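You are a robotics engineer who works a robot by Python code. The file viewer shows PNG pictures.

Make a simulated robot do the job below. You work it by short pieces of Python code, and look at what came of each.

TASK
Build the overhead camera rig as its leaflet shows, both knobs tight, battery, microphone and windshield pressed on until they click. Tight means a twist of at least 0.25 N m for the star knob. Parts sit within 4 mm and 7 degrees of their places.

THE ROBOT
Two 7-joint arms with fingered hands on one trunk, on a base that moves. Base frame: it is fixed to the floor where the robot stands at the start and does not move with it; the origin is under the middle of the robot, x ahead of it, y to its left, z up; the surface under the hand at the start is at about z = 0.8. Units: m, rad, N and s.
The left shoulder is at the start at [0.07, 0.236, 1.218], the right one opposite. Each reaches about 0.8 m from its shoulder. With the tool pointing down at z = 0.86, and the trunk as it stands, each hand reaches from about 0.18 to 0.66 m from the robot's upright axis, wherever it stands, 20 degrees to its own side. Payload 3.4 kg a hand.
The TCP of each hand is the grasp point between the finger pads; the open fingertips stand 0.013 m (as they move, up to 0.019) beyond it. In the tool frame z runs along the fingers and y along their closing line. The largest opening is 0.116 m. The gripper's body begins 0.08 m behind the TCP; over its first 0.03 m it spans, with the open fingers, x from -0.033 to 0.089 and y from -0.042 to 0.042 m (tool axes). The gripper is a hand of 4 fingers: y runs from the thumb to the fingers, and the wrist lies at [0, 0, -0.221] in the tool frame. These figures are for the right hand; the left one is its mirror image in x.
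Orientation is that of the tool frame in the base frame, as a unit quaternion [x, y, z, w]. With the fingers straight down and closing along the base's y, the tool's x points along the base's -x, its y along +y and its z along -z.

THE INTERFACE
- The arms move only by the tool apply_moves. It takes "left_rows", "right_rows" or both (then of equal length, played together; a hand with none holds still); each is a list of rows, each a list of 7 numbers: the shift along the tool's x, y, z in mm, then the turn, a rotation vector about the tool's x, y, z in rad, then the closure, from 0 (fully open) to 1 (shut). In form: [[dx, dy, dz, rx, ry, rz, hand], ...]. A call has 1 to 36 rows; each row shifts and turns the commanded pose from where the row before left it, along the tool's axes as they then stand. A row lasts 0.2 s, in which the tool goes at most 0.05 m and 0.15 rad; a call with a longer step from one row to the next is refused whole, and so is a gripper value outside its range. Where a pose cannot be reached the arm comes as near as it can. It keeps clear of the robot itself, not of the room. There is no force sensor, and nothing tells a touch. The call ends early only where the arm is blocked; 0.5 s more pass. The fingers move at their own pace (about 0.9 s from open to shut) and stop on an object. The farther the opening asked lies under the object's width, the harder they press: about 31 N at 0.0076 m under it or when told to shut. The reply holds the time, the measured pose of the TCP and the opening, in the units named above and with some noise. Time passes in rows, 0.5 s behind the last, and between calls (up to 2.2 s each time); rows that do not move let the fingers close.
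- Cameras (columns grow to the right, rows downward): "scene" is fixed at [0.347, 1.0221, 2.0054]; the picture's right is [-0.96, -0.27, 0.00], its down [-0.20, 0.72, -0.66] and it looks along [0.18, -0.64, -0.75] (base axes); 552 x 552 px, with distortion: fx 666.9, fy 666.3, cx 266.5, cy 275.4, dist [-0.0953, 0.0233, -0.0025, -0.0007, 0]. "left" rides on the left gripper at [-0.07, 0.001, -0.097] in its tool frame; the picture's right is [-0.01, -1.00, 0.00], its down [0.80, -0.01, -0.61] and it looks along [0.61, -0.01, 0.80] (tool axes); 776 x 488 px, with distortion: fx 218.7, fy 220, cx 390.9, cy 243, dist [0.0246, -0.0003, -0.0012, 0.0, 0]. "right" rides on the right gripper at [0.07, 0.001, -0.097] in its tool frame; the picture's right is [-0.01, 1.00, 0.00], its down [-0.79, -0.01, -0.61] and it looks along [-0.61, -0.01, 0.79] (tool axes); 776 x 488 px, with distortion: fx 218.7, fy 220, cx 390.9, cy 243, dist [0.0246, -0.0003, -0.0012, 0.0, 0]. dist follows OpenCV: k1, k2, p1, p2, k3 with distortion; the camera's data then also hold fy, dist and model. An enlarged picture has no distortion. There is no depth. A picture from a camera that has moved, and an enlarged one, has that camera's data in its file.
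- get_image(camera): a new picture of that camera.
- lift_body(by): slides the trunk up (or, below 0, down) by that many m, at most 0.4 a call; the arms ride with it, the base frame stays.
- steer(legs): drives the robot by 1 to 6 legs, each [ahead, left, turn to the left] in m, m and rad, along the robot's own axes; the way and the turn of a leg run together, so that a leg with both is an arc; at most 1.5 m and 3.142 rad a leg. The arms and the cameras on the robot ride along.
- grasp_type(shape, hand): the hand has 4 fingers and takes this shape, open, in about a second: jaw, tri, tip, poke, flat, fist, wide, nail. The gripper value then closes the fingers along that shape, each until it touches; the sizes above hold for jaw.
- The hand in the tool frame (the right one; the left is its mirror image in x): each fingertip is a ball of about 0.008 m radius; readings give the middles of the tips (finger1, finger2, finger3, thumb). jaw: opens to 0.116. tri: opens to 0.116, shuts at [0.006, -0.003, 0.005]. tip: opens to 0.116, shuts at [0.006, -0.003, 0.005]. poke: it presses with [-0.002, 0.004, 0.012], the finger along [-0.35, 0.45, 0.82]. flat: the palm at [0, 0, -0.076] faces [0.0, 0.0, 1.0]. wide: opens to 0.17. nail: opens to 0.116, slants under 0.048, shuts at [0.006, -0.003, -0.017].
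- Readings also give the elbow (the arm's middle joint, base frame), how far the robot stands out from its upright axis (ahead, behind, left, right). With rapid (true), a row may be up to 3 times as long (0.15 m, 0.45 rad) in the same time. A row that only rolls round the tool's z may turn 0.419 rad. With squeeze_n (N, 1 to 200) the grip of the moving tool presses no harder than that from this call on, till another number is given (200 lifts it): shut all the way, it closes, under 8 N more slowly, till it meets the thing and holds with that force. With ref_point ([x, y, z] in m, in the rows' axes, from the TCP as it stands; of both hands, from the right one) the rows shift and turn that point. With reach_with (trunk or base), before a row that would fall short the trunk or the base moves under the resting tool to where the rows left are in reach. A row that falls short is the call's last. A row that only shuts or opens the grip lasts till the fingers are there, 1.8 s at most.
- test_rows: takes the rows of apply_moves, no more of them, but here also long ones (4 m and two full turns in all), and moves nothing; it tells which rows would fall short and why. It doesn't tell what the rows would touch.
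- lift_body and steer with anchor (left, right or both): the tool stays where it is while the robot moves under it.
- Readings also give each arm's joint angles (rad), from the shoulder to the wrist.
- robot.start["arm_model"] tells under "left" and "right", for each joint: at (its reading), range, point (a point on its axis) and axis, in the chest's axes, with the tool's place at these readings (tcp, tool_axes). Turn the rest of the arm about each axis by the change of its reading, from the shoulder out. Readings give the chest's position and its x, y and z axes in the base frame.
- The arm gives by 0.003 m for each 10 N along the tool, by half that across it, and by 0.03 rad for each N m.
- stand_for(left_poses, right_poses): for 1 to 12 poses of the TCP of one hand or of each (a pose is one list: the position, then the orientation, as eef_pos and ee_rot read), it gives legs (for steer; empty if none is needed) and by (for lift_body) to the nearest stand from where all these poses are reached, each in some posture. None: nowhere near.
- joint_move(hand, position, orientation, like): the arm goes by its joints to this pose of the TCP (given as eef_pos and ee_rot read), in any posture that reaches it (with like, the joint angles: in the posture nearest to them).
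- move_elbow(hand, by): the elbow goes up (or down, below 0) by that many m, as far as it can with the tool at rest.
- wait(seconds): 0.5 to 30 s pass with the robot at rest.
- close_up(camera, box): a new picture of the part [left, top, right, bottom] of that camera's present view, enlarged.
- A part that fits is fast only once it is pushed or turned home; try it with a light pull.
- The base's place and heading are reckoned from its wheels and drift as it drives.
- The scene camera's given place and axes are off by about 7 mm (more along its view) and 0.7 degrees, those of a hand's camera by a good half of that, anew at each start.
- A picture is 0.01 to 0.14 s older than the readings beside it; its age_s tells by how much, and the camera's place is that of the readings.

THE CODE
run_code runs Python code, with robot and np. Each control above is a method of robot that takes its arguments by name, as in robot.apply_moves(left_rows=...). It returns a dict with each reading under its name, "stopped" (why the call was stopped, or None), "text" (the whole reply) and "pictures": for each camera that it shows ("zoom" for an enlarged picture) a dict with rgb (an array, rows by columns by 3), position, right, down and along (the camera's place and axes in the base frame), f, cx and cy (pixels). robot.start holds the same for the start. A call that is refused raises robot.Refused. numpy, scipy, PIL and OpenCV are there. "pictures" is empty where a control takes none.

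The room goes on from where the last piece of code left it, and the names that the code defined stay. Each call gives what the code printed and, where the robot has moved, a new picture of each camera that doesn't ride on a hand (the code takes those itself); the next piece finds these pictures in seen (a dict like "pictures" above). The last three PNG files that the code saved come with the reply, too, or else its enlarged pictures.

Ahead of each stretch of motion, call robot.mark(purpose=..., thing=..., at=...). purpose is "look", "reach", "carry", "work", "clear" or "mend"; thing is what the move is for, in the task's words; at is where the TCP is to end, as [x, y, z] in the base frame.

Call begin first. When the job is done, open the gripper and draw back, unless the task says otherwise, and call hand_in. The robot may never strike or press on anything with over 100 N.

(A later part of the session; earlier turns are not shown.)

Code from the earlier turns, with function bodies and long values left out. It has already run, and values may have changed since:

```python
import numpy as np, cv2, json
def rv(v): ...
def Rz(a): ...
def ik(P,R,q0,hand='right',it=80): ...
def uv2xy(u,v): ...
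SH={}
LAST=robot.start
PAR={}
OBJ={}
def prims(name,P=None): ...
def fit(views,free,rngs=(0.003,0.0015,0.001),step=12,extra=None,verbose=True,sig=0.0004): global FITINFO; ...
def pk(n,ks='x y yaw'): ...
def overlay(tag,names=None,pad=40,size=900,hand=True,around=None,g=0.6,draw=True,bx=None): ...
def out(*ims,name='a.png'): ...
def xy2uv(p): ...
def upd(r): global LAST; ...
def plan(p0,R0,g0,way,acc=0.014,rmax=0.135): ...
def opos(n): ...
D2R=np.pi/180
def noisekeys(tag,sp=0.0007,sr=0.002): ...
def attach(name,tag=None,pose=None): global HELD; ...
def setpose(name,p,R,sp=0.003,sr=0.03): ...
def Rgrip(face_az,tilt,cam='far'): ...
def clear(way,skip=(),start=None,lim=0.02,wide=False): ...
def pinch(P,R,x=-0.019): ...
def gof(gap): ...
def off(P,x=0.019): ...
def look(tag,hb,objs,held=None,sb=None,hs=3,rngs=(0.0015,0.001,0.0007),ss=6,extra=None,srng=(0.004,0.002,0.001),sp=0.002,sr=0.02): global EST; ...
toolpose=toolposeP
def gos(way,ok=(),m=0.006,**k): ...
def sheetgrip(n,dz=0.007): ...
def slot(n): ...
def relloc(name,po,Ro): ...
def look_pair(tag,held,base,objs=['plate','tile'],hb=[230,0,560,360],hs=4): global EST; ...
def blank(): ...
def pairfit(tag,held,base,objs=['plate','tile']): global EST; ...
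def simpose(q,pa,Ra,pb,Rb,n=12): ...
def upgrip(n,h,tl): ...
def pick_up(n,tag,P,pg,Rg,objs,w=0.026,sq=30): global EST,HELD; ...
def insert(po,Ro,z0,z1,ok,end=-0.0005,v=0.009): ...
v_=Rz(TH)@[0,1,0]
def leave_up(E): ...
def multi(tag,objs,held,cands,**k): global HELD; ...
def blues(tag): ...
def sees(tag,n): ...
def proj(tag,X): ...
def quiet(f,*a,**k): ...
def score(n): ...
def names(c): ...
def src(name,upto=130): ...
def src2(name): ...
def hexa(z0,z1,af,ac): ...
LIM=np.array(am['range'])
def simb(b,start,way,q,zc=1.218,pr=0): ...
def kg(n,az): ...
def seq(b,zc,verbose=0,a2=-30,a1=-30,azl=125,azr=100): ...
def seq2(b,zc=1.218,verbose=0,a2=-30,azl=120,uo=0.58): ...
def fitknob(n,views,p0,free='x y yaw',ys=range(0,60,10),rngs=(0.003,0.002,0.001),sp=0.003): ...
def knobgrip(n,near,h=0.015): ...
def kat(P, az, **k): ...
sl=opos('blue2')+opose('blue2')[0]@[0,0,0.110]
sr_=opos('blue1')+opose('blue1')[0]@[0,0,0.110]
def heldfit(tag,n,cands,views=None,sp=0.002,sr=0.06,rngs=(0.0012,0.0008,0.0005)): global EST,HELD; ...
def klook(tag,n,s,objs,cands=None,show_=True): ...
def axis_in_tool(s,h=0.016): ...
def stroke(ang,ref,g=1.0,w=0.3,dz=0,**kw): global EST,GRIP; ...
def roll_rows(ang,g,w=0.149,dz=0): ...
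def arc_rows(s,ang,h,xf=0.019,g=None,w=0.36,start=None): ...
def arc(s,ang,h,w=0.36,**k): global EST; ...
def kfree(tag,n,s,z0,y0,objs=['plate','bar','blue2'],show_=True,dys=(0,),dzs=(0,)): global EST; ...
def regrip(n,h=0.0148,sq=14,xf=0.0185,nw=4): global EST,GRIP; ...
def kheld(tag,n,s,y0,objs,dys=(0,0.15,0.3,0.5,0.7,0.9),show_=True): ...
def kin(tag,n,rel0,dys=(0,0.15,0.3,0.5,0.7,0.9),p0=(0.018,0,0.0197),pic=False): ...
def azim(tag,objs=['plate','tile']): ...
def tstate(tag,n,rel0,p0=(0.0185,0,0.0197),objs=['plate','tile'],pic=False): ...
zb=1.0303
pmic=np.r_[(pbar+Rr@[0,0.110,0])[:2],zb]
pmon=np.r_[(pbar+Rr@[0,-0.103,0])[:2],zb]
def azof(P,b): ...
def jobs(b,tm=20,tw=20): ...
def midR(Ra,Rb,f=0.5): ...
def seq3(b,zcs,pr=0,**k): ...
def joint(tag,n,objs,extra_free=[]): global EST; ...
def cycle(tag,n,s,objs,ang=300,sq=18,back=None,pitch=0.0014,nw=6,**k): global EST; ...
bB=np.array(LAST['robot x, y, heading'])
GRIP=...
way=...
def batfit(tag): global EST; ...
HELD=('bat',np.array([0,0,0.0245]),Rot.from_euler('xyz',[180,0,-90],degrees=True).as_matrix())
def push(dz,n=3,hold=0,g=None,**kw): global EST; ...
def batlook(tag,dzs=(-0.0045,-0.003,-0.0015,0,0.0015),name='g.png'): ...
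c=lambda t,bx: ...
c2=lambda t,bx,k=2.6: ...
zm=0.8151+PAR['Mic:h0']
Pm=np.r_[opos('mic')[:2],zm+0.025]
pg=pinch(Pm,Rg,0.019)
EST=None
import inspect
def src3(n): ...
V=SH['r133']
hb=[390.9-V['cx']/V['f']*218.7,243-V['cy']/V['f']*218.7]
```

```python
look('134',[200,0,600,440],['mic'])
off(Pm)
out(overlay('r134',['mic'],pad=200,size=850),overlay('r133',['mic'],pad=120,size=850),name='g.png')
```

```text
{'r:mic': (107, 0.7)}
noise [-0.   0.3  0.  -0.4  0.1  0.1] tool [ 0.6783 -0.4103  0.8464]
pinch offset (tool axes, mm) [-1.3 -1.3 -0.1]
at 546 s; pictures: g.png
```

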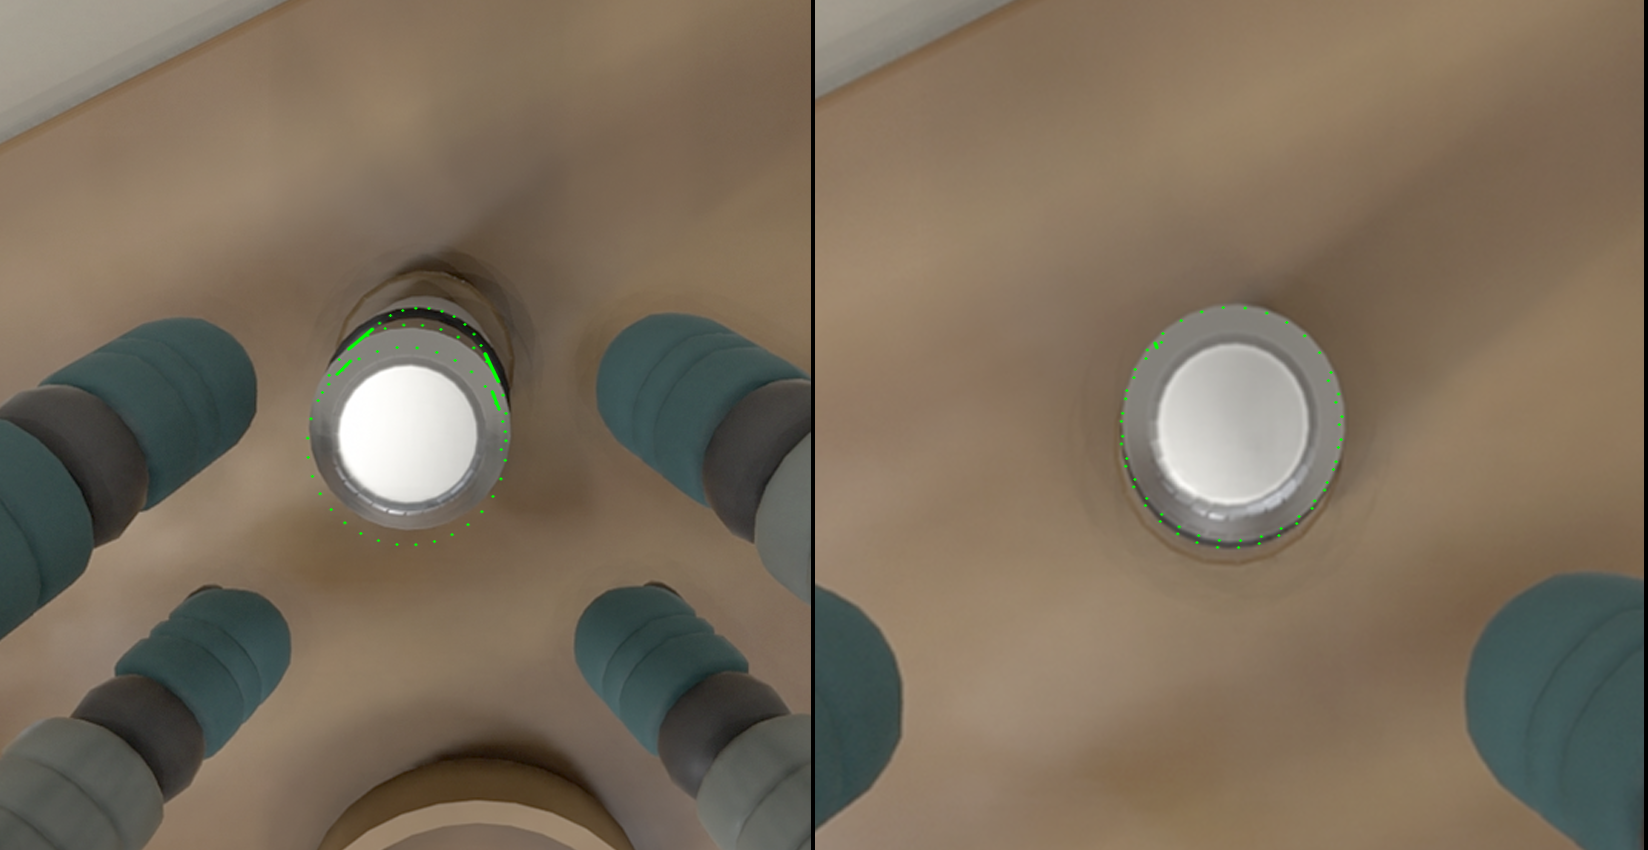

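```python
print(prims('mic'))
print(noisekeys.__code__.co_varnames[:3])
ks=[k for k in PAR if k.startswith('nr134')];print(ks,[PAR[k] for k in ks])
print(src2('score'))
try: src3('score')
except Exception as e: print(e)
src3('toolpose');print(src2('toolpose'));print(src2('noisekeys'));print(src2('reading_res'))
```

```text
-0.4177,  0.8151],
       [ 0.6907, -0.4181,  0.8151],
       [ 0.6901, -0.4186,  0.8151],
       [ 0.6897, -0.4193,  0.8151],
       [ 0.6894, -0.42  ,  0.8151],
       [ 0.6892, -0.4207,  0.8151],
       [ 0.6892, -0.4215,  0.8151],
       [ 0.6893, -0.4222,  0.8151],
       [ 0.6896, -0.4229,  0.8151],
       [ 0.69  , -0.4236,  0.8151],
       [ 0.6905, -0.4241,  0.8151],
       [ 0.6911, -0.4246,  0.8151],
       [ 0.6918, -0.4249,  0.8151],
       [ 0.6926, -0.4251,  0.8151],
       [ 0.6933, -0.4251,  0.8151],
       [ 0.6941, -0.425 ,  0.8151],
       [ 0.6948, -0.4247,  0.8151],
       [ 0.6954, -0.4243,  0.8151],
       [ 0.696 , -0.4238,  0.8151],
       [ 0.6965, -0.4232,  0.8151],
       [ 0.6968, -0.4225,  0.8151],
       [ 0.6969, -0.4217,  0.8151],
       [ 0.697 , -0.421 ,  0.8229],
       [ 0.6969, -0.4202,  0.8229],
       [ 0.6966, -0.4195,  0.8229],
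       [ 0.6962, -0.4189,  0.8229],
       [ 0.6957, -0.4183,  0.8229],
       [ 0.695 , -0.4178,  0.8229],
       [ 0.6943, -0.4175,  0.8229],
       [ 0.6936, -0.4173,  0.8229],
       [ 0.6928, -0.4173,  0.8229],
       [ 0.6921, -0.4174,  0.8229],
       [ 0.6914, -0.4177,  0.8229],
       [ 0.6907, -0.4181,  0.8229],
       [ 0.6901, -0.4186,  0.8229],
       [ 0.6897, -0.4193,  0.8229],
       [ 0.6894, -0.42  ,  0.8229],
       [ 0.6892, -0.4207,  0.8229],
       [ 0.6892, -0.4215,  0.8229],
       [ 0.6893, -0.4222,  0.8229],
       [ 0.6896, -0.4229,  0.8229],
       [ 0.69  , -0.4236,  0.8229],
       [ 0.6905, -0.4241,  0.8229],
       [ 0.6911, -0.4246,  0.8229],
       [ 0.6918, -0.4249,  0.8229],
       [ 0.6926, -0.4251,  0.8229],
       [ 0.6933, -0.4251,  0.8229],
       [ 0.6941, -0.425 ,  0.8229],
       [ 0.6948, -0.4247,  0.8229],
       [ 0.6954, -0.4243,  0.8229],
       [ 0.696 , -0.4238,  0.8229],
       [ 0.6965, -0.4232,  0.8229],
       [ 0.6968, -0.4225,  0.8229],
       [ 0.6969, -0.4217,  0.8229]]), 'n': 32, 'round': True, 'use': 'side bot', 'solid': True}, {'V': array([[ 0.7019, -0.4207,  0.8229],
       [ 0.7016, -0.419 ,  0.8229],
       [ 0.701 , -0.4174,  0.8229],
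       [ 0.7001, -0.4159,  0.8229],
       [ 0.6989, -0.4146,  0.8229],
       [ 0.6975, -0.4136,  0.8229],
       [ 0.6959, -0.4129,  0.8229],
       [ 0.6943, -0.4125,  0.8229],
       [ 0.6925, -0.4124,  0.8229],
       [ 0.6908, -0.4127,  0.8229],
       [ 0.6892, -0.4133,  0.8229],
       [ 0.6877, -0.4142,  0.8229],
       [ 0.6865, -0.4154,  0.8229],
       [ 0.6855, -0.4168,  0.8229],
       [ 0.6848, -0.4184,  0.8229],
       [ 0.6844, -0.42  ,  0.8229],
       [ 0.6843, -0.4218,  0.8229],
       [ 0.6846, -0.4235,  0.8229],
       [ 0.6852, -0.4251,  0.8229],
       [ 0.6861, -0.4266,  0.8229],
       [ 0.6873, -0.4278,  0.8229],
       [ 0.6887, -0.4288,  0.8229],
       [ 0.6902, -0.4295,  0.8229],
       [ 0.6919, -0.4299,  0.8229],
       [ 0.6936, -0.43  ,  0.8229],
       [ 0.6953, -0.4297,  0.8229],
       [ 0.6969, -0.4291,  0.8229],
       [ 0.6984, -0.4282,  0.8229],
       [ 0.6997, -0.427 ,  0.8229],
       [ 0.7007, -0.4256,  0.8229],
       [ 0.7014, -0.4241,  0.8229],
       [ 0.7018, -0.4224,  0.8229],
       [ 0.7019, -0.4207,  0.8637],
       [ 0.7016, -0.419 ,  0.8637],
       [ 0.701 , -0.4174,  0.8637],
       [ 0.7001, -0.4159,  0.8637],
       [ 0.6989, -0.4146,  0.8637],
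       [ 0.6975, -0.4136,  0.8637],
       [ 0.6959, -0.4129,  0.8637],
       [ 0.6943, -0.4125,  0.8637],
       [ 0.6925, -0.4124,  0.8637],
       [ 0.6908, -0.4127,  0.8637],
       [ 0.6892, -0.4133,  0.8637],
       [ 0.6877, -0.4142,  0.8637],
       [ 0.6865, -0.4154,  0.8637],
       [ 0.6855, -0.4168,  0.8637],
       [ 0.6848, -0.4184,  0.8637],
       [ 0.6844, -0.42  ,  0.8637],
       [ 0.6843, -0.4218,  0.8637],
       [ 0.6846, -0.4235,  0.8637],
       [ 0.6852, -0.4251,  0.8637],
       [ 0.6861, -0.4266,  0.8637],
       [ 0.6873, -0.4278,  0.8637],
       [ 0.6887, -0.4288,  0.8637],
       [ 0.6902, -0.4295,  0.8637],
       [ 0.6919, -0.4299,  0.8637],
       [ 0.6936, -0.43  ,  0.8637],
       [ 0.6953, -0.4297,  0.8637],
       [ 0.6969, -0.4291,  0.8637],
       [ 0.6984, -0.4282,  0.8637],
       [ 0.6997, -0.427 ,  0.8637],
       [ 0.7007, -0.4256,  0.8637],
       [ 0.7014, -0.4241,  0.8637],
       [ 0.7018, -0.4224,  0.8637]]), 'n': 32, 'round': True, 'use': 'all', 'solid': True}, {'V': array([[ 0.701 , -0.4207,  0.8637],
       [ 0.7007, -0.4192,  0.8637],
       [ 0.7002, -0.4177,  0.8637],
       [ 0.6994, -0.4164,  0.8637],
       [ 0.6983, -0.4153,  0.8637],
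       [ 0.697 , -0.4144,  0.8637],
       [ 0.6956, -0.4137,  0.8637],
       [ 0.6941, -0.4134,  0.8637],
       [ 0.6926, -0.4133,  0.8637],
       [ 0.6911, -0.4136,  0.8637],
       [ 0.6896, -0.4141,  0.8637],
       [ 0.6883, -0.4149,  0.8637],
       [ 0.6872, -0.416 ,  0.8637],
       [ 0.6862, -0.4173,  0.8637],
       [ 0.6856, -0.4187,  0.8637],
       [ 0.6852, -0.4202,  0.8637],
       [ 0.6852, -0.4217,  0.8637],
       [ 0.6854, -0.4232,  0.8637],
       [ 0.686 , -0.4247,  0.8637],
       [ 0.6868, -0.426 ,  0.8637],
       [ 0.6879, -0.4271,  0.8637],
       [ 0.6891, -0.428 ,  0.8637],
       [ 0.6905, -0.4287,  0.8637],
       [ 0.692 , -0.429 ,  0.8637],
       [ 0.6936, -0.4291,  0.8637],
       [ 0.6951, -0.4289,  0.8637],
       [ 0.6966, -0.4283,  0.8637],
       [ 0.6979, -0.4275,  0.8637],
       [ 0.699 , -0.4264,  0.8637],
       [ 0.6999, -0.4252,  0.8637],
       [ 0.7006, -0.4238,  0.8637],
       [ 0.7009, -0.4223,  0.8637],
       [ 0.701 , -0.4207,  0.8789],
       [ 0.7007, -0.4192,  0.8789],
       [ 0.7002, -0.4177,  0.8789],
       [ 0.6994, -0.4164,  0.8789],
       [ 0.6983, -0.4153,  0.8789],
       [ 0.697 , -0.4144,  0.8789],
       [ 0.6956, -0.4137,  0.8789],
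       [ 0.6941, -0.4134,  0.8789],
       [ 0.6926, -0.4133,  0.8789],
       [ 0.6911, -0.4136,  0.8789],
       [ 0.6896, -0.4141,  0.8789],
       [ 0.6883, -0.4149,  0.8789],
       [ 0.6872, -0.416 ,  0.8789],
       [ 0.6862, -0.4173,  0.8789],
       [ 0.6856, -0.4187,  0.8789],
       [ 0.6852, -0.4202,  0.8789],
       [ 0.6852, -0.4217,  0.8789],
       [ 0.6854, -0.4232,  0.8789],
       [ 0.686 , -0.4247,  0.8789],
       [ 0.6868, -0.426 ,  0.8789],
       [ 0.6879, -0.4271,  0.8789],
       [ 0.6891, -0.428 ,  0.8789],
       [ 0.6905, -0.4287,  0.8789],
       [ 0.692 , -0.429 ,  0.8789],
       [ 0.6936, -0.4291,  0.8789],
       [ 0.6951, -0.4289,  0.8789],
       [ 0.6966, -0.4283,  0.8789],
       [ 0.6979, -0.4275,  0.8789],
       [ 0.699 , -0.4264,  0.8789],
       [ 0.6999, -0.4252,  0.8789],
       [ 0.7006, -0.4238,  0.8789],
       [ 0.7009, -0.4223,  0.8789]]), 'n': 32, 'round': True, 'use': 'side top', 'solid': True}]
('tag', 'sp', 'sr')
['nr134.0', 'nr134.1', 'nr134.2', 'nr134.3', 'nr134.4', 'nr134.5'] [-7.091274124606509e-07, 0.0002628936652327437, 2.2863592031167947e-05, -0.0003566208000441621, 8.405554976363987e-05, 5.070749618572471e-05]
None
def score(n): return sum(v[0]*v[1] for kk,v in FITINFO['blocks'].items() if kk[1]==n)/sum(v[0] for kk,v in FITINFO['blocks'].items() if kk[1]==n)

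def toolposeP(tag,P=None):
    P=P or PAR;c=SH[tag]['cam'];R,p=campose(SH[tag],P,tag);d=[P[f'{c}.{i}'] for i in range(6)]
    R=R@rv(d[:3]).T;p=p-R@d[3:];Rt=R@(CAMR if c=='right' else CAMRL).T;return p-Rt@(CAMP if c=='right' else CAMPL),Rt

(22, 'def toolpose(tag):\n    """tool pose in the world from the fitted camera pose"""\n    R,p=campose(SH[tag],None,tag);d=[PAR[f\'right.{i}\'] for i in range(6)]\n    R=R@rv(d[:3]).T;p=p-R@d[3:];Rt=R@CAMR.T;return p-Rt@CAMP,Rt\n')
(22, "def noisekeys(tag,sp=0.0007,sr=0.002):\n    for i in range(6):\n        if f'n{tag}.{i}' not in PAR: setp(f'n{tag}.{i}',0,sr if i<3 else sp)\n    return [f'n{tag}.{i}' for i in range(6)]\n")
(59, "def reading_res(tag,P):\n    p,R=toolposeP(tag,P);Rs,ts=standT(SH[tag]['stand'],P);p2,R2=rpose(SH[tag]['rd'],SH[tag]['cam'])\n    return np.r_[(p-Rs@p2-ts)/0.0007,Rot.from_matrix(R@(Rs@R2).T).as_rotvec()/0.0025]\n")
at 546 s; pictures: none, as the robot has not moved
```

```python
m0=opos('mic').copy();Rt=EST[1];hx=Rt[:,0].copy();hx[2]=0;hx/=np.linalg.norm(hx)
res_=[]
for d in (0,0.0006,0.0012,0.0018):
    setpose('mic',m0+hx*d,np.eye(3),sp=0.002,sr=0.01)
    quiet(fit,{'r134':['mic']},pk('mic','x y z'),rngs=(0.0005,0.0004,0.0003),step=6)
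    res_.append((score('mic'),opos('mic').copy()));print(d,round(score('mic'),3),np.round(1000*(opos('mic')-m0),2))
best=max(res_,key=lambda x:x[0])[1]
setpose('mic',best,np.eye(3),sp=0.002,sr=0.01)
Pm=np.r_[best[:2],zm+0.025];off(Pm)
out(overlay('r134',['mic'],pad=100,size=850),name='g.png')
```

```text
0 0.66 [-0.11  0.16  0.3 ]
0.0006 0.65 [ 0.34  0.09 -0.75]
0.0012 0.99 [ 0.9  -1.15  0.46]
0.0018 0.99 [ 0.91 -1.16  0.51]
pinch offset (tool axes, mm) [ 0.1 -1.   0.4]
at 546 s; pictures: g.png
```

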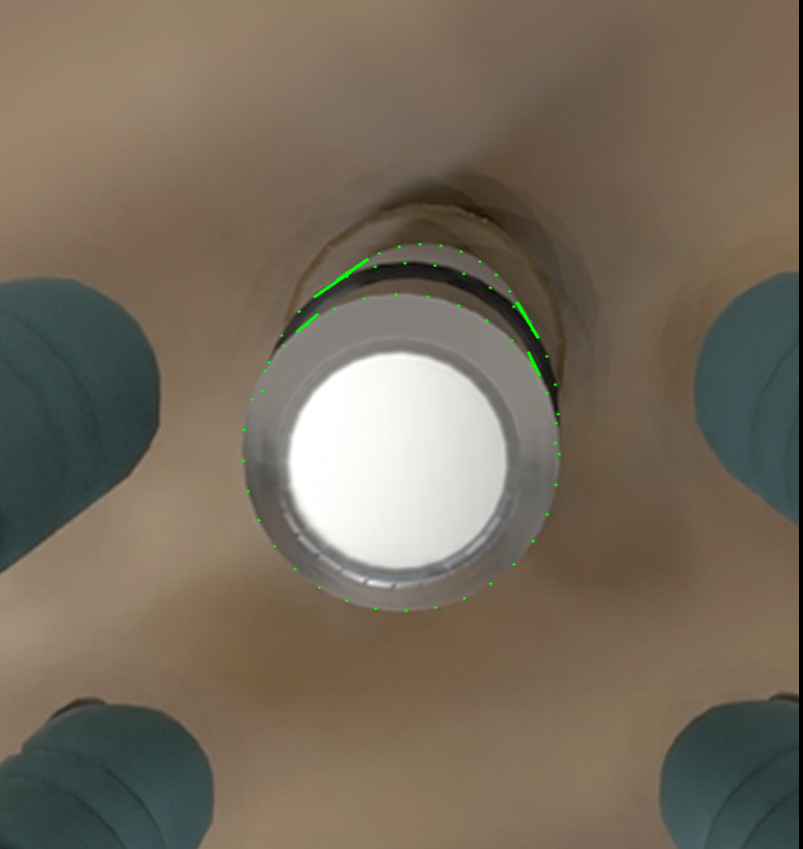

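```python
p,R=EST;d=R.T@(Pm-p)-[0.019,0,0.005];print(np.round(d*1000,1))
rows=[[0.0,float(1000*d[1]),0.0,0,0,0,float(gof(0.028))]]+[[0,0,0,0,0,0,1.0]]*5
r=upd(robot.apply_moves(right_rows=rows,squeeze_n=16));GRIP=1.0;EST=None;print('w',r['right_gripper_width'],r['right_fingertips'])
look('135',[200,0,600,440],['mic'],srng=(0.001,0.0006,0.0004))
off(Pm)
out(overlay('r135',['mic'],pad=200,size=850),name='g.png')
```

```text
[ 0.1 -1.   0.4]
w 0.0103 [[0.0195, 0.0141, 0.0046], [-0.0194, 0.0054, 0.0034], [-0.0192, -0.0047, 0.0034], [0.0186, -0.0139, 0.004]]
{'r:mic': (126, 0.85)}
noise [-0.3  0.3  0.2  0.  -0.4  0.1] tool [ 0.6768 -0.4098  0.8464]
pinch offset (tool axes, mm) [ 1.5 -1.5  0.8]
at 548 s; pictures: scene, g.png
```

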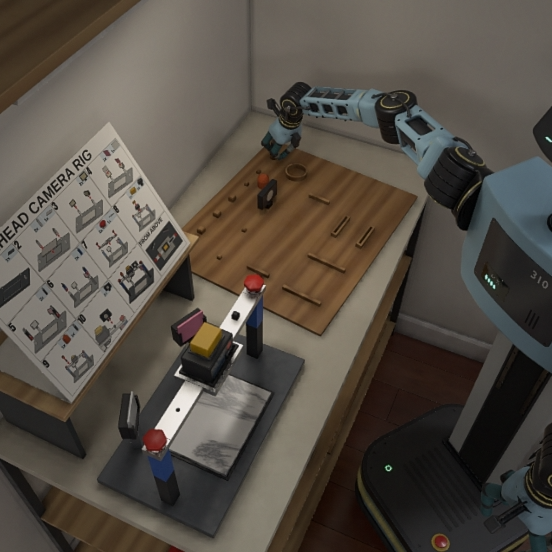

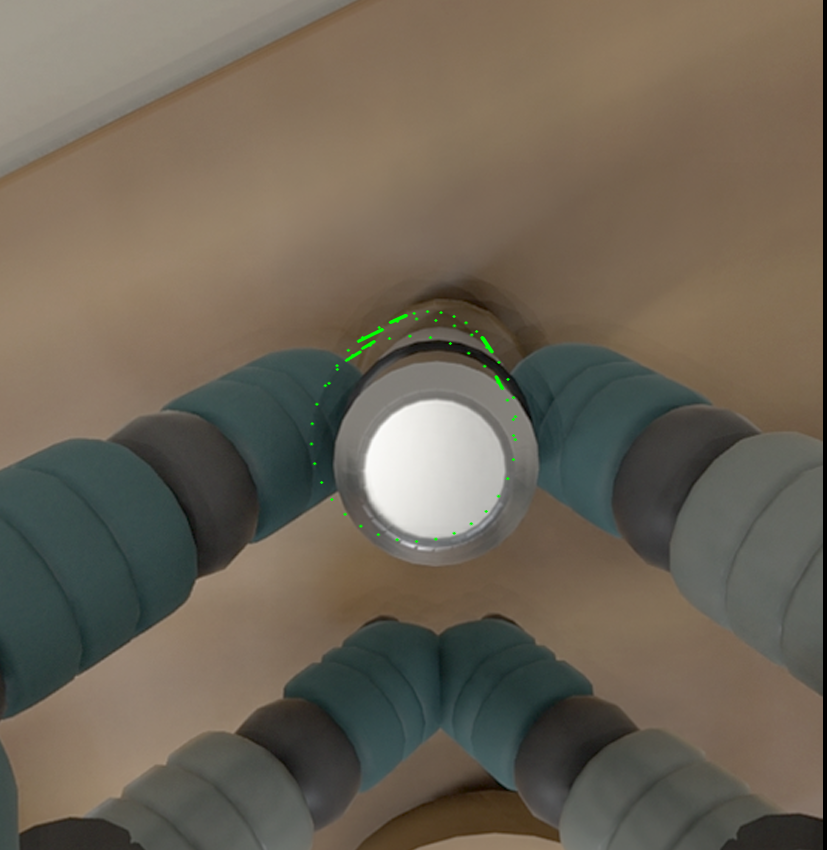

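```python
p,R=toolpose('r135')
po=p+R@np.array([0.019,0,0.005])-np.array([0,0,0.025+0.0078])
setpose('mic',po,np.eye(3));attach('mic','r135')
heldfit('135','mic',[((dx,dy,0),(0,0,0)) for dx in (-0.001,0,0.001) for dy in (-0.0005,0.0005)],sr=0.02,rngs=(0.0006,0.0004,0.0003))
def micinfo():
    H=HELD;ax=H[2][:,2];pin=H[1]+ax*0.0328
    print('axis point at pinch height (tool mm)',np.round(1000*pin,1),'tilt in tool',np.round(np.degrees([np.arctan2(ax[0],-ax[2]),np.arctan2(ax[1],-ax[2])]),1))
micinfo()
out(overlay('r135',['mic'],pad=200,size=850),name='g.png')
```

```text
in hand: p [ 7.8 -0.  35.8] rot [-166.7  -15.1  -41.9]
1.0 [ 7.6  0.1 35. ] [-166.5  -15.2  -41.9] axis [19.8  0.2]
0.94 [ 8.9 -1.9 36.6] [-166.1  -13.7  -41.8] axis [19.   1.4]
0.93 [ 7.8 -0.3 35.1] [-166.3  -15.2  -42.1] axis [19.9  0.3]
0.92 [ 6.5  0.4 35.1] [-166.   -15.9  -42.3] axis [20.6 -0. ]
axis point at pinch height (tool mm) [18.9  0.2  4.3] tilt in tool [20.2  0.2]
at 548 s; pictures: g.png
```

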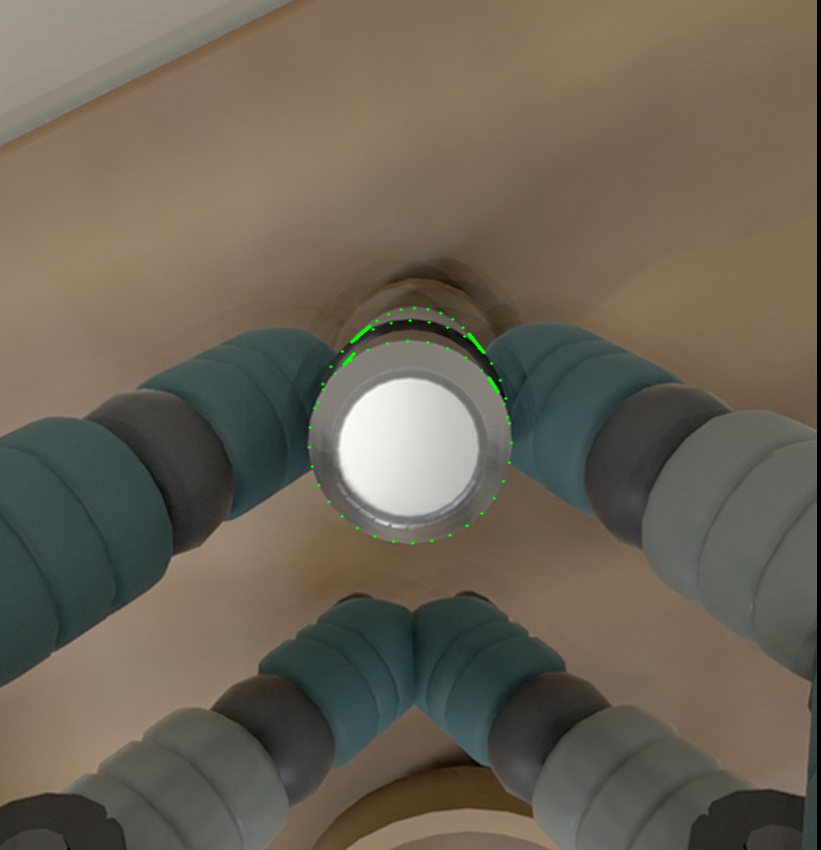

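```python
print(pmic,zb,sl,sr_)
def mat(P,az,tilt=None,**k):
    # tool pose with held round part upright, its origin at P
    R0=Rgrip(az*D2R,20*D2R);a=R0@HELD[2][:,2];c=np.cross(a,[0,0,1]);s=np.linalg.norm(c)
    R=rv(c/s*np.arcsin(s))@R0 if s>1e-9 else R0
    return dict(p=np.array(P)-R@HELD[1],R=R,**k)
p,R=EST
Pt=np.r_[pmic[:2],zb-0.0078]
def RA(az): return Rgrip(az*D2R,20*D2R)
way=[dict(p=p+[0,0,0.022],R=R,v=0.010,r=0.002),dict(p=p+[-0.003,0.004,0.075],R=R,r=0.03),
     dict(p=np.r_[uv2xy([0.60,0.03]),1.05],R=RA(-12),r=0.12),
     dict(p=np.array([0.48,0.38,1.125]),R=RA(18),r=0.08),
     dict(p=np.array([0.53,0.51,1.115]),R=RA(28),r=0.04),
     mat(Pt+[0,0,0.034],31)]
b=clear(way,lim=0.04)
rows,Ps=plan(p,R,GRIP,way);print(len(rows));print(robot.test_rows(right_rows=rows[:36])['text'][:500])
q0=np.array(LAST['right_joint_angles']) if 'right_joint_angles' in LAST else None
print([k for k in LAST.keys()])
```

```text
[0.6195 0.5216 1.0303] 1.0303 [0.6319 0.5906 1.0304] [0.5678 0.2367 1.0304]
Traceback (most recent call last):
  File "code223", line 11, in <module>
    dict(p=np.r_[uv2xy([0.60,0.03]),1.05],R=RA(-12),r=0.12),
                 ~~~~~^^^^^^^^^^^^^
TypeError: uv2xy() missing 1 required positional argument: 'v'
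at 548 s; pictures: none, as the robot has not moved
```

```python
way=[dict(p=p+[0,0,0.022],R=R,v=0.010,r=0.002),dict(p=p+[-0.003,0.004,0.075],R=R,r=0.03),
     dict(p=np.r_[uv2xy(0.60,0.03)[:2],1.05],R=RA(-12),r=0.12),
     dict(p=np.array([0.48,0.38,1.125]),R=RA(18),r=0.08),
     dict(p=np.array([0.53,0.51,1.115]),R=RA(28),r=0.04),
     mat(Pt+[0,0,0.034],31)]
b=clear(way,lim=0.04)
rows,Ps=plan(p,R,GRIP,way);print(len(rows));print(robot.test_rows(right_rows=rows[:36])['text'][:500])
print([k for k in LAST.keys()])
print(way[-1])
print(np.round([np.linalg.norm(r[:3]) for r in rows],0))
```

```text
clearance: 32 rows; {'tray': (21.7, 1, [-19.0, -8.0, 5.0]), 'held-tray': (11.1, 1, ''), 'held-knob1': (20.2, 22, ''), 'held-blue1': (32.7, 22, ''), 'held-bar': (26.2, 32, ''), 'cam': (21.9, 32, [-19.0, 23.0, -15.0]), 'bat': (17.8, 32, [-19.0, 37.0, -35.0]), 'bar': (37.0, 32, [-19.0, 8.0, 5.0])}
32
every row is in reach
right fingertips at the last pose, as now bent (base frame): [[0.622, 0.512, 1.092], [0.587, 0.501, 1.079], [0.582, 0.51, 1.079], [0.607, 0.536, 1.091]]
['stopped', 'text', 't', 'left_eef_pos', 'left_ee_rot', 'left_gripper_width', 'left_shape', 'left_fingertips', 'left_joint angles', 'left_elbow', 'right_eef_pos', 'right_ee_rot', 'right_gripper_width', 'right_shape', 'right_fingertips', 'right_joint angles', 'right_elbow', "right joints allow a turn about the tool's z of", 'trunk travel left (down, up)', 'robot x, y, heading', 'stands out', 'chest position', 'chest axes', 'pictures']
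{'p': array([0.6029, 0.5119, 1.0868]), 'R': array([[ 0.8037,  0.515 ,  0.298 ],
       [ 0.4842, -0.8572,  0.1757],
       [ 0.3459,  0.0031, -0.9383]])}
[ 9. 10. 13. 26. 37. 39. 39. 39. 39. 39. 39. 39. 39. 39. 39. 39. 39. 39. 39. 39. 39. 39. 39. 39. 39. 39. 39. 39. 39. 37. 25. 12.]
at 548 s; pictures: scene
```

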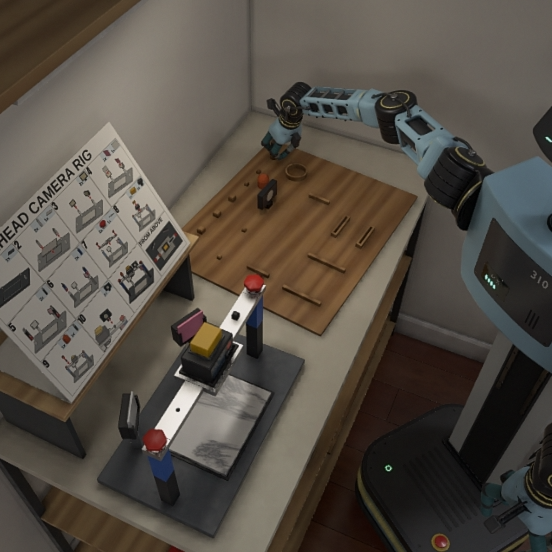

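```python
hv=mat(Pt+[0,0,0.034],30)
b=clear([mat(Pt,30),dict(p=mat(Pt,30)['p'],R=hv['R'],g=gof(0.034))],start=(hv['p'],hv['R']),lim=0.04)
print(robot.test_rows(right_rows=plan(p,R,GRIP,[hv,mat(Pt+[0,0,-0.012],30)])[0][:36])['text'][:300])
way=[dict(p=p+[0,0,0.022],R=R,v=0.010,r=0.002),dict(p=p+[-0.003,0.004,0.075],R=R,r=0.03),
     dict(p=np.r_[uv2xy(0.60,0.03)[:2],1.075],R=RA(-12),r=0.12),
     dict(p=np.array([0.475,0.38,1.135]),R=RA(18),r=0.08),
     dict(p=np.array([0.53,0.515,1.115]),R=RA(28),r=0.04),
     hv]
b=clear(way,lim=0.04)
```

```text
clearance: 3 rows; {'bar': (2.8, 3, [-19.0, 25.0, 5.0]), 'held-bar': (-5.9, 3, ''), 'cam': (-4.1, 3, [-19.0, 44.0, -34.0]), 'bat': (6.9, 3, [-19.0, 47.0, -39.0]), 'knob2': (26.0, 3, [19.0, -25.0, 5.0])}
every row is in reach
right fingertips at the last pose, as now bent (base frame): [[0.622, 0.513, 1.045], [0.587, 0.502, 1.032], [0.582, 0.511, 1.033], [0.607, 0.536, 1.044]]
clearance: 32 rows; {'tray': (21.8, 1, [-19.0, -8.0, 5.0]), 'held-tray': (11.1, 1, ''), 'held-knob1': (35.2, 22, ''), 'cam': (22.1, 32, [-19.0, 23.0, -15.0]), 'bat': (18.1, 32, [-19.0, 37.0, -35.0]), 'held-bar': (26.2, 32, ''), 'bar': (37.1, 32, [-19.0, 8.0, 5.0])}
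at 548 s; pictures: scene
```

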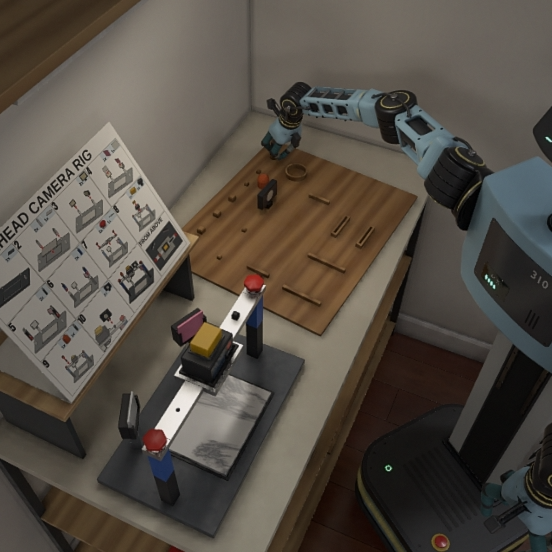

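```python
q0=np.array(LAST['right_joint angles'])
for az in (-10,0,10,15,20,25,30):
    hv=mat(Pt+[0,0,0.034],az);se=mat(Pt,az)
    print('az',az)
    GR=GRIP;GRIP=gof(0.016)
    b=clear([se],start=(hv['p'],hv['R']),lim=0.04)
    b=clear([se,dict(p=se['p']+[0,0,0.001],R=hv['R'],g=gof(0.030))],start=(hv['p'],hv['R']),lim=0.04)
    GRIP=GR
    w2=way[:3]+[dict(p=np.array([0.475,0.38,1.135]),R=RA(min(18,az)),r=0.08),dict(p=np.array([0.53,0.515,1.115]),R=RA(az),r=0.04),hv,mat(Pt+[0,0,-0.012],az)]
    q,_,worst,mg,dq=simb(bB,(p,R),w2,q0,zc=1.198)
    print(np.round(q,2),round(worst,4),np.round(mg,2),round(dq,2))
```

```text
az -10
clearance: 3 rows; {'bar': (13.2, 3, [-19.0, 16.0, 5.0]), 'held-bar': (-5.9, 3, ''), 'cam': (21.9, 3, [19.0, 42.0, -37.0]), 'bat': (33.5, 3, [19.0, 42.0, -37.0]), 'knob2': (22.4, 3, [19.0, -26.0, -11.0]), 'blue2': (38.0, 3, [19.0, -26.0, -11.0])}
clearance: 3 rows; {'bar': (13.7, 3, [-19.0, 23.0, 5.0]), 'held-bar': (-6.8, 3, ''), 'cam': (20.6, 3, [19.0, 46.0, -39.0]), 'bat': (29.9, 3, [19.0, 46.0, -39.0]), 'knob2': (18.3, 3, [19.0, -29.0, -6.0]), 'blue2': (33.7, 3, [19.0, -29.0, -6.0])}
[ 1.66 -0.26 -1.61  0.06 -1.84  1.52 -0.33] 0.0232 [0.93 0.09 0.27 0.03 1.02 0.03 1.75] 0.57
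az 0
clearance: 3 rows; {'bar': (10.4, 3, [-19.0, 16.0, 5.0]), 'held-bar': (-5.9, 3, ''), 'cam': (13.7, 3, [-19.0, 42.0, -37.0]), 'bat': (31.7, 3, [19.0, 42.0, -37.0]), 'knob2': (23.2, 3, [19.0, -23.0, -5.0]), 'blue2': (39.6, 3, [19.0, -26.0, -11.0])}
clearance: 3 rows; {'bar': (10.1, 3, [-19.0, 23.0, 5.0]), 'held-bar': (-6.8, 3, ''), 'cam': (11.6, 3, [-19.0, 46.0, -39.0]), 'bat': (28.0, 3, [19.0, 46.0, -39.0]), 'knob2': (18.6, 3, [19.0, -26.0, -0.0]), 'blue2': (35.1, 3, [19.0, -29.0, -6.0])}
[ 1.65 -0.14 -1.53  0.28 -1.91  1.51 -0.41] 0.0099 [0.93 0.27 0.27 0.19 0.95 0.03 1.75] 0.41
az 10
clearance: 3 rows; {'bar': (7.2, 3, [-19.0, 16.0, 5.0]), 'held-bar': (-5.9, 3, ''), 'cam': (3.7, 3, [-19.0, 42.0, -37.0]), 'bat': (23.0, 3, [-19.0, 42.0, -37.0]), 'knob2': (25.2, 3, [19.0, -19.0, -0.0])}
clearance: 3 rows; {'bar': (6.4, 3, [-19.0, 23.0, 5.0]), 'held-bar': (-6.8, 3, ''), 'cam': (1.7, 3, [-19.0, 46.0, -39.0]), 'bat': (19.5, 3, [-19.0, 46.0, -39.0]), 'knob2': (20.6, 3, [19.0, -23.0, 5.0]), 'blue2': (37.1, 3, [19.0, -26.0, -0.0])}
[ 1.63 -0.02 -1.45  0.48 -1.96  1.51 -0.51] 0.0002 [0.93 0.28 0.27 0.19 0.9  0.03 1.75] 0.29
az 15
clearance: 3 rows; {'bar': (5.6, 3, [-19.0, 16.0, 5.0]), 'held-bar': (-5.9, 3, ''), 'cam': (0.4, 3, [-19.0, 42.0, -37.0]), 'bat': (18.4, 3, [-19.0, 42.0, -37.0]), 'knob2': (26.5, 3, [19.0, -19.0, -0.0])}
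clearance: 3 rows; {'bar': (5.0, 3, [-19.0, 23.0, 5.0]), 'held-bar': (-6.8, 3, ''), 'cam': (-0.8, 3, [-19.0, 46.0, -39.0]), 'bat': (14.7, 3, [-19.0, 46.0, -39.0]), 'knob2': (22.0, 3, [19.0, -23.0, 5.0]), 'blue2': (38.4, 3, [19.0, -23.0, 5.0])}
[ 1.61  0.06 -1.42  0.6  -1.97  1.51 -0.55] 0.0002 [0.93 0.28 0.27 0.18 0.89 0.05 1.75] 0.27
az 20
clearance: 3 rows; {'bar': (4.2, 3, [-19.0, 16.0, 5.0]), 'held-bar': (-5.9, 3, ''), 'cam': (-1.5, 3, [-19.0, 42.0, -37.0]), 'bat': (14.6, 3, [-19.0, 42.0, -37.0]), 'knob2': (27.7, 3, [19.0, -16.0, 5.0])}
clearance: 3 rows; {'bar': (4.0, 3, [-19.0, 23.0, 5.0]), 'held-bar': (-6.8, 3, ''), 'cam': (-1.9, 3, [-19.0, 46.0, -39.0]), 'bat': (11.0, 3, [-19.0, 46.0, -39.0]), 'knob2': (23.6, 3, [19.0, -23.0, 5.0]), 'blue2': (39.6, 3, [19.0, -23.0, 5.0])}
[ 1.6   0.11 -1.42  0.69 -1.96  1.5  -0.61] 0.0002 [0.93 0.28 0.27 0.18 0.9  0.06 1.75] 0.26
az 25
clearance: 3 rows; {'bar': (3.2, 3, [-19.0, 16.0, 5.0]), 'held-bar': (-5.9, 3, ''), 'cam': (-2.9, 3, [-19.0, 42.0, -37.0]), 'bat': (12.2, 3, [-19.0, 42.0, -37.0]), 'knob2': (28.6, 3, [19.0, -16.0, 5.0])}
clearance: 3 rows; {'bar': (3.8, 3, [-19.0, 23.0, 5.0]), 'held-bar': (-6.8, 3, ''), 'cam': (-2.5, 3, [-19.0, 46.0, -39.0]), 'bat': (8.9, 3, [-19.0, 46.0, -39.0]), 'knob2': (25.2, 3, [19.0, -23.0, 5.0])}
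[ 1.6   0.16 -1.41  0.75 -1.95  1.49 -0.67] 0.0002 [0.93 0.28 0.27 0.18 0.91 0.06 1.75] 0.24
az 30
clearance: 3 rows; {'bar': (2.8, 3, [-19.0, 16.0, 5.0]), 'held-bar': (-5.9, 3, ''), 'cam': (-3.7, 3, [-19.0, 42.0, -37.0]), 'bat': (11.0, 3, [-19.0, 42.0, -37.0]), 'knob2': (29.8, 3, [19.0, -16.0, 5.0])}
clearance: 3 rows; {'bar': (3.8, 3, [-19.0, 23.0, 5.0]), 'held-bar': (-6.8, 3, ''), 'cam': (-3.0, 3, [-19.0, 43.0, -33.0]), 'bat': (7.8, 3, [-19.0, 46.0, -39.0]), 'knob2': (27.0, 3, [19.0, -23.0, 5.0])}
[ 1.59  0.19 -1.4   0.8  -1.94  1.47 -0.75] 0.0002 [0.93 0.28 0.27 0.18 0.92 0.06 1.75] 0.23
at 548 s; pictures: none, as the robot has not moved
```

```python
print(LIM)
for dv in (0,0.08,0.12):
  for zc in (1.198,1.26,1.32):
    for az in (-10,0,5):
        b_=np.array(bB)+np.r_[dv*np.array(v_[:2]),0]
        hv=mat(Pt+[0,0,0.034],az)
        C=Rz(b_[2]);c=np.r_[b_[:2],zc]+C@[-0.0027,0.0043,0]
        q=np.array([1.63,-0.02,-1.45,0.48,-1.96,1.51,-0.51]);o=[]
        for dz in (0.09,0.034,-0.012):
            w=mat(Pt+[0,0,dz],az)
            for _ in range(5): q,e=ik(C.T@(w['p']-c),C.T@w['R'],q)
            o.append(f"e{e:.4f} j4 {q[3]:.2f} j6 {q[5]:.2f}")
        print(dv,zc,az,' | '.join(o),np.round(q,2))
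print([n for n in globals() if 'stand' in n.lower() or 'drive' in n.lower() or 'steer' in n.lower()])
```

```text
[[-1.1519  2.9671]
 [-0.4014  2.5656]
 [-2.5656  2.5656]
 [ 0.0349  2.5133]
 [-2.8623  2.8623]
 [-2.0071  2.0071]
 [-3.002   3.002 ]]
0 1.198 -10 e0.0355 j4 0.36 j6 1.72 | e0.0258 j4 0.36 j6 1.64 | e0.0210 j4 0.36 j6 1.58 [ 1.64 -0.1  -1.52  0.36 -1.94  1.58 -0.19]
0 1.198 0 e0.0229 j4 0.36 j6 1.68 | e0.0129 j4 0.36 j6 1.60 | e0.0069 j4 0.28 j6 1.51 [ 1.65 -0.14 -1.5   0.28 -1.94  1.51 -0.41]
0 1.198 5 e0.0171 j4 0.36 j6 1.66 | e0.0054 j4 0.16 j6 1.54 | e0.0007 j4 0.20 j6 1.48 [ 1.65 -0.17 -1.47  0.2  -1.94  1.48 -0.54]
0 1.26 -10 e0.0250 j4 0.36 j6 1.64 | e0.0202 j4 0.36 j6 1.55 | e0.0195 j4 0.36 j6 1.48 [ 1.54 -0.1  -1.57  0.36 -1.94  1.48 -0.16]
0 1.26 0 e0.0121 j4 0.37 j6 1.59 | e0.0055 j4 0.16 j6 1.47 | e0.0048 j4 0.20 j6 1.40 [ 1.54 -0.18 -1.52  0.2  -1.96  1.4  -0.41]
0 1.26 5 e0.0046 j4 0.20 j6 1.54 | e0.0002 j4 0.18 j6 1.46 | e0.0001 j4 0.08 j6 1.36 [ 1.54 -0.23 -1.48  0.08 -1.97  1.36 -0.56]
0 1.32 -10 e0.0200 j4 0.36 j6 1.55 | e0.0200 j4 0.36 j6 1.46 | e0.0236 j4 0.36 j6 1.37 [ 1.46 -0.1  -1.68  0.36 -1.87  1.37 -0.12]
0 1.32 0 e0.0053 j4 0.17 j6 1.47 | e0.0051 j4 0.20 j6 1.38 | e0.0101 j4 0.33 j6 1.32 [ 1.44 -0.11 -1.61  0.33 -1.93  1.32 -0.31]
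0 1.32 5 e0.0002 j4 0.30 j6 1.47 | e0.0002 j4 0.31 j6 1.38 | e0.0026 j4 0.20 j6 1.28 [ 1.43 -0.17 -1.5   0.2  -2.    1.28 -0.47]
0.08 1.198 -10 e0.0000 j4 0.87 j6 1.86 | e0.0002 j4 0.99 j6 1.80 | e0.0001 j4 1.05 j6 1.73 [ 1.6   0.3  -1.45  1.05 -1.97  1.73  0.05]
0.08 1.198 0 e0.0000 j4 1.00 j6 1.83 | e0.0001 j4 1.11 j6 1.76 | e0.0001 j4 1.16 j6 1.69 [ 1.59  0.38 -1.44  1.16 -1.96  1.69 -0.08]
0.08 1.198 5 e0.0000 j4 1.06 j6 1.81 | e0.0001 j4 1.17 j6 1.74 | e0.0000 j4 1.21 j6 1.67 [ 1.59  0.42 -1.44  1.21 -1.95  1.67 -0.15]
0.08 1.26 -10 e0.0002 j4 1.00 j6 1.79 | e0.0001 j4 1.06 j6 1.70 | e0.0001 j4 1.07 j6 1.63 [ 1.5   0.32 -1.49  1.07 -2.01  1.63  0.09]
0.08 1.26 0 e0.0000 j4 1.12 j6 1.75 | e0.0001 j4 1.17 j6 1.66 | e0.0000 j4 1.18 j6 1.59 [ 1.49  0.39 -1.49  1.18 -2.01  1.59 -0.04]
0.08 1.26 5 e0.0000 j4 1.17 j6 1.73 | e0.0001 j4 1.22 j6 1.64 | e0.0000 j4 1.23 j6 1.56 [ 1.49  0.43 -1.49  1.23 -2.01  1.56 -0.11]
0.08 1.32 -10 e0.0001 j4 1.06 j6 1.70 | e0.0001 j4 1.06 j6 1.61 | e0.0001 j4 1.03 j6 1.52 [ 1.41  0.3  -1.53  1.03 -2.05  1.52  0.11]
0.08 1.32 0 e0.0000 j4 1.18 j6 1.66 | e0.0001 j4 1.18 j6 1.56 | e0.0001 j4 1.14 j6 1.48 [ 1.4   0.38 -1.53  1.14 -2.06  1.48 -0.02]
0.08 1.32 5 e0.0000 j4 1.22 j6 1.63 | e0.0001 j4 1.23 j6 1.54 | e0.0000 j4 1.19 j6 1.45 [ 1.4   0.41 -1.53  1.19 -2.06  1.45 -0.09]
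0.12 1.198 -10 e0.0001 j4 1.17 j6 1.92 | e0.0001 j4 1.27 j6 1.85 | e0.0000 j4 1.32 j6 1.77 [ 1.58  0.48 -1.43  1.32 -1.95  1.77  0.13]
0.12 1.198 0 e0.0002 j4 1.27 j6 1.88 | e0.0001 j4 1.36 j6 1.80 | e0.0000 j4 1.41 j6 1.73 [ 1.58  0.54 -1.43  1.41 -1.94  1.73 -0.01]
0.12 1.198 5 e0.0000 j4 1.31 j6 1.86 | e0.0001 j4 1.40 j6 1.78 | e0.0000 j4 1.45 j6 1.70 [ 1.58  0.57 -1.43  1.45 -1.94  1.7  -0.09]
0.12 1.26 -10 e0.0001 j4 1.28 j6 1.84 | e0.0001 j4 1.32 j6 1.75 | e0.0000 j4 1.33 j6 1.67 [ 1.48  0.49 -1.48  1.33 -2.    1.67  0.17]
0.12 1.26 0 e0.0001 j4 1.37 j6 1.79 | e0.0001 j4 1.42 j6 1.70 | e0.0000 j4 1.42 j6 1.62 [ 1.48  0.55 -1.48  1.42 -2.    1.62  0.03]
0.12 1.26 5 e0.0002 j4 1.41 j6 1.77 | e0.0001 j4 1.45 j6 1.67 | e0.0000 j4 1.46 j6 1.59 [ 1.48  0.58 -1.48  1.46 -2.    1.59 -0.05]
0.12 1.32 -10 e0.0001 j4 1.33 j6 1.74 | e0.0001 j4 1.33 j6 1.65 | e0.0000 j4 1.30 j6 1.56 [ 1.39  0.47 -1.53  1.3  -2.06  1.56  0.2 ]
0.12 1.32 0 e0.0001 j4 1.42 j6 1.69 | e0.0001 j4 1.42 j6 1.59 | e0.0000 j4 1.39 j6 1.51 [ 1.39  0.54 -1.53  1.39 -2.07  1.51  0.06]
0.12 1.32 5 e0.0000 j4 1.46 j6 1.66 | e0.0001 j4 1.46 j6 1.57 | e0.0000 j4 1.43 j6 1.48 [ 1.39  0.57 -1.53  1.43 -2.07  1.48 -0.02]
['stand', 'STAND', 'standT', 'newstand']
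at 548 s; pictures: none, as the robot has not moved
```

```python
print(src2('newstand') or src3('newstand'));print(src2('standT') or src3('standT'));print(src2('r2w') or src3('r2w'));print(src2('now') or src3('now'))
print({k:round(v,4) for k,v in PAR.items() if k[0]=='s' and k[1].isdigit()})
seenb={}
for t,V in SH.items():
    if 'rd' in V and V['rd'] is not None and 'robot x, y, heading' in V['rd']: seenb[V['stand']]=V['rd']['robot x, y, heading']
for s,b_ in seenb.items(): print(s,b_,np.round(xy2uv(*b_[:2]) if xy2uv.__code__.co_argcount==2 else xy2uv(b_[:2]),3))
print(LAST['stands out'],LAST['left_eef_pos'],LAST['left_elbow'])
```

```text
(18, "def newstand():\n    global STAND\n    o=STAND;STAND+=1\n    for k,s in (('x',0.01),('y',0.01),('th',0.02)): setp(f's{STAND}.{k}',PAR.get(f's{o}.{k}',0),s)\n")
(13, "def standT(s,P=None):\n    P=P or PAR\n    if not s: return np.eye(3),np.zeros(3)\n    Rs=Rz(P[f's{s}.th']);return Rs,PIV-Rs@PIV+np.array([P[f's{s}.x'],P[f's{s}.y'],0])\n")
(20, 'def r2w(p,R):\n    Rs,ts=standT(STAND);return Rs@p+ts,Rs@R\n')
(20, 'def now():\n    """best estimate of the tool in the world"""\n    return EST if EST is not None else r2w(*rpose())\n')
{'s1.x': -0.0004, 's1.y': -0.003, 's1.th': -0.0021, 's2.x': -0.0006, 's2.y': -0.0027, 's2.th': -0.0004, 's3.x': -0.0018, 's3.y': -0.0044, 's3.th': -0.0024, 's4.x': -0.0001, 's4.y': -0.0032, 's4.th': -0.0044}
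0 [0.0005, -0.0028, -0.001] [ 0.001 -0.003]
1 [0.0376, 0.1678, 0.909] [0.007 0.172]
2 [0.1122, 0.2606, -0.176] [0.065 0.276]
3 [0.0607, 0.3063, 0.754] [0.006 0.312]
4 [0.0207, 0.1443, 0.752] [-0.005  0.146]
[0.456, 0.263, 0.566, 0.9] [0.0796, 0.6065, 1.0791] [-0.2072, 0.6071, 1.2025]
at 548 s; pictures: none, as the robot has not moved
```

```python
for dv in (0.08,0.10):
    b5=np.array(bB)+np.r_[dv*np.array(v_[:2]),0];print('dv',dv)
    dW=np.r_[dv*np.array(v_[:2]),0]
    w1=[dict(p=p+[0,0,0.022],R=R,v=0.010,r=0.002),dict(p=p+[-0.003,0.004,0.075],R=R,r=0.03),dict(p=np.r_[uv2xy(0.66,-0.22)[:2],0.98],R=RA(-33))]
    q,st,worst,mg,dq=simb(bB,(p,R),w1,q0,zc=1.198)
    st=(st[0]+dW,st[1])
    w2=[dict(p=np.r_[uv2xy(0.58,0.13)[:2],1.085],R=RA(-15),r=0.12),dict(p=np.array([0.49,0.40,1.135]),R=RA(-7),r=0.08),dict(p=np.array([0.54,0.53,1.115]),R=RA(-5),r=0.04),mat(Pt+[0,0,0.034],-5),mat(Pt+[0,0,-0.012],-5)]
    q,st,worst,mg,dq=simb(b5,st,w2,q,zc=1.198);print('mic',np.round(q,2),round(worst,4),np.round(mg,2),round(dq,2))
    pw=opos('wind')
    w3=[dict(p=st[0]+[0,0,0.08],R=st[1],r=0.03),dict(p=np.array([0.49,0.40,1.135]),R=RA(-7),r=0.08),dict(p=np.r_[uv2xy(0.58,0.13)[:2],1.085],R=RA(-15),r=0.12),dict(p=pinch(pw+[0,0,0.07],RA(-35),0.019),R=RA(-35),r=0.02),dict(p=pinch(pw+[0,0,0.02],RA(-35),0.019),R=RA(-35))]
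    q,st,worst,mg,dq=simb(b5,st,w3,q,zc=1.198);print('wind',np.round(q,2),round(worst,4),np.round(mg,2),round(dq,2))
    w4=[dict(p=st[0]+[0,0,0.08],R=st[1],r=0.03)]+w2[:2]+[dict(p=np.array([0.54,0.53,1.16]),R=RA(-5),r=0.04),mat(Pt+[0,0,0.09],-5),mat(Pt+[0,0,0.02],-5)]
    q,st,worst,mg,dq=simb(b5,st,w4,q,zc=1.198);print('wind on',np.round(q,2),round(worst,4),np.round(mg,2),round(dq,2))
    for a0,a1 in ((73.2,79.7),(-106.8,-100.3)):
        pm_=opos('mon');Rm=Rgrip(a0*D2R,0);Rm1=Rgrip(a1*D2R,0)
        w5=[dict(p=st[0]+[0,0,0.08],R=st[1],r=0.03),dict(p=np.array([0.49,0.40,1.16]),R=RA(-5+np.sign(a0)*20),r=0.08),dict(p=np.r_[uv2xy(0.58,0.13)[:2],1.10],R=Rgrip(a0*0.6*D2R,10*D2R),r=0.12),dict(p=pm_+[0,0,0.11],R=Rm,r=0.02),dict(p=pm_+[0,0,0.044],R=Rm)]
        q2,st2,worst,mg,dq=simb(b5,st,w5,q,zc=1.198);print('mon',a0,np.round(q2,2),round(worst,4),np.round(mg,2),round(dq,2))
        w6=[dict(p=st2[0]+[0,0,0.08],R=st2[1],r=0.03),dict(p=np.r_[uv2xy(0.58,0.13)[:2],1.14],R=Rm1,r=0.1),dict(p=np.r_[pmon[:2],1.13],R=Rm1,r=0.02),dict(p=np.r_[pmon[:2],1.074],R=Rm1)]
        q2,st2,worst,mg,dq=simb(b5,st2,w6,q2,zc=1.198);print('mon on',a1,np.round(q2,2),round(worst,4),np.round(mg,2),round(dq,2))
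```

```text
dv 0.08
mic [ 1.68  0.35 -1.59  1.11 -1.84  1.64  0.01] 0.0002 [1.13 0.17 0.97 0.17 1.02 0.03 2.03] 0.21
wind [ 2.06  2.1  -2.21  1.03 -1.83  0.95 -1.12] 0.0002 [0.91 0.24 0.36 0.17 0.91 0.04 1.88] 0.23
wind on [ 1.73  0.33 -1.57  1.08 -1.82  1.69 -0.02] 0.0002 [0.95 0.25 0.42 0.17 0.94 0.03 1.89] 0.24
mon 73.2 [ 1.92  1.95 -2.15  1.01 -1.57  1.28 -2.97] 0.0113 [1.05 0.42 0.42 0.27 1.05 0.12 0.03] 0.29
mon on 79.7 [-0.54  2.31  0.5   1.75 -0.97  1.33 -1.73] 0.0101 [0.61 0.24 0.49 0.62 1.24 0.03 0.03] 0.6
mon -106.8 [ 1.98  1.91 -2.21  0.91 -1.52  1.29  0.09] 0.1051 [0.03 0.47 0.03 0.39 1.05 0.03 2.25] 1.12
mon on -100.3 [-0.54  2.31  0.5   1.75 -0.97  1.33  1.41] 0.0002 [0.61 0.24 0.44 0.62 1.15 0.03 1.59] 0.6
dv 0.1
mic [ 1.69  0.43 -1.61  1.24 -1.82  1.65  0.05] 0.0002 [1.1  0.16 0.96 0.14 1.04 0.03 2.03] 0.27
wind [ 2.15  2.11 -2.2   0.93 -1.86  0.98 -1.22] 0.0001 [0.82 0.21 0.37 0.14 0.9  0.04 1.78] 0.21
wind on [ 1.74  0.42 -1.57  1.21 -1.8   1.71  0.02] 0.0002 [0.86 0.22 0.43 0.14 0.93 0.03 1.79] 0.22
mon 73.2 [ 2.04  1.99 -2.18  1.   -1.67  1.32 -2.97] 0.0244 [0.92 0.4  0.39 0.24 1.07 0.12 0.03] 0.26
mon on 79.7 [-0.47  2.24  0.47  1.81 -1.01  1.35 -1.72] 0.0231 [0.68 0.31 0.46 0.6  1.16 0.03 0.03] 0.74
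mon -106.8 [ 1.99  1.89 -2.24  0.82 -1.48  1.29  0.  ] 0.1161 [0.03 0.45 0.03 0.34 1.07 0.03 2.26] 1.16
mon on -100.3 [-0.47  2.24  0.47  1.81 -1.01  1.35  1.42] 0.0002 [0.68 0.31 0.41 0.6  1.17 0.03 1.58] 0.74
at 548 s; pictures: none, as the robot has not moved
```

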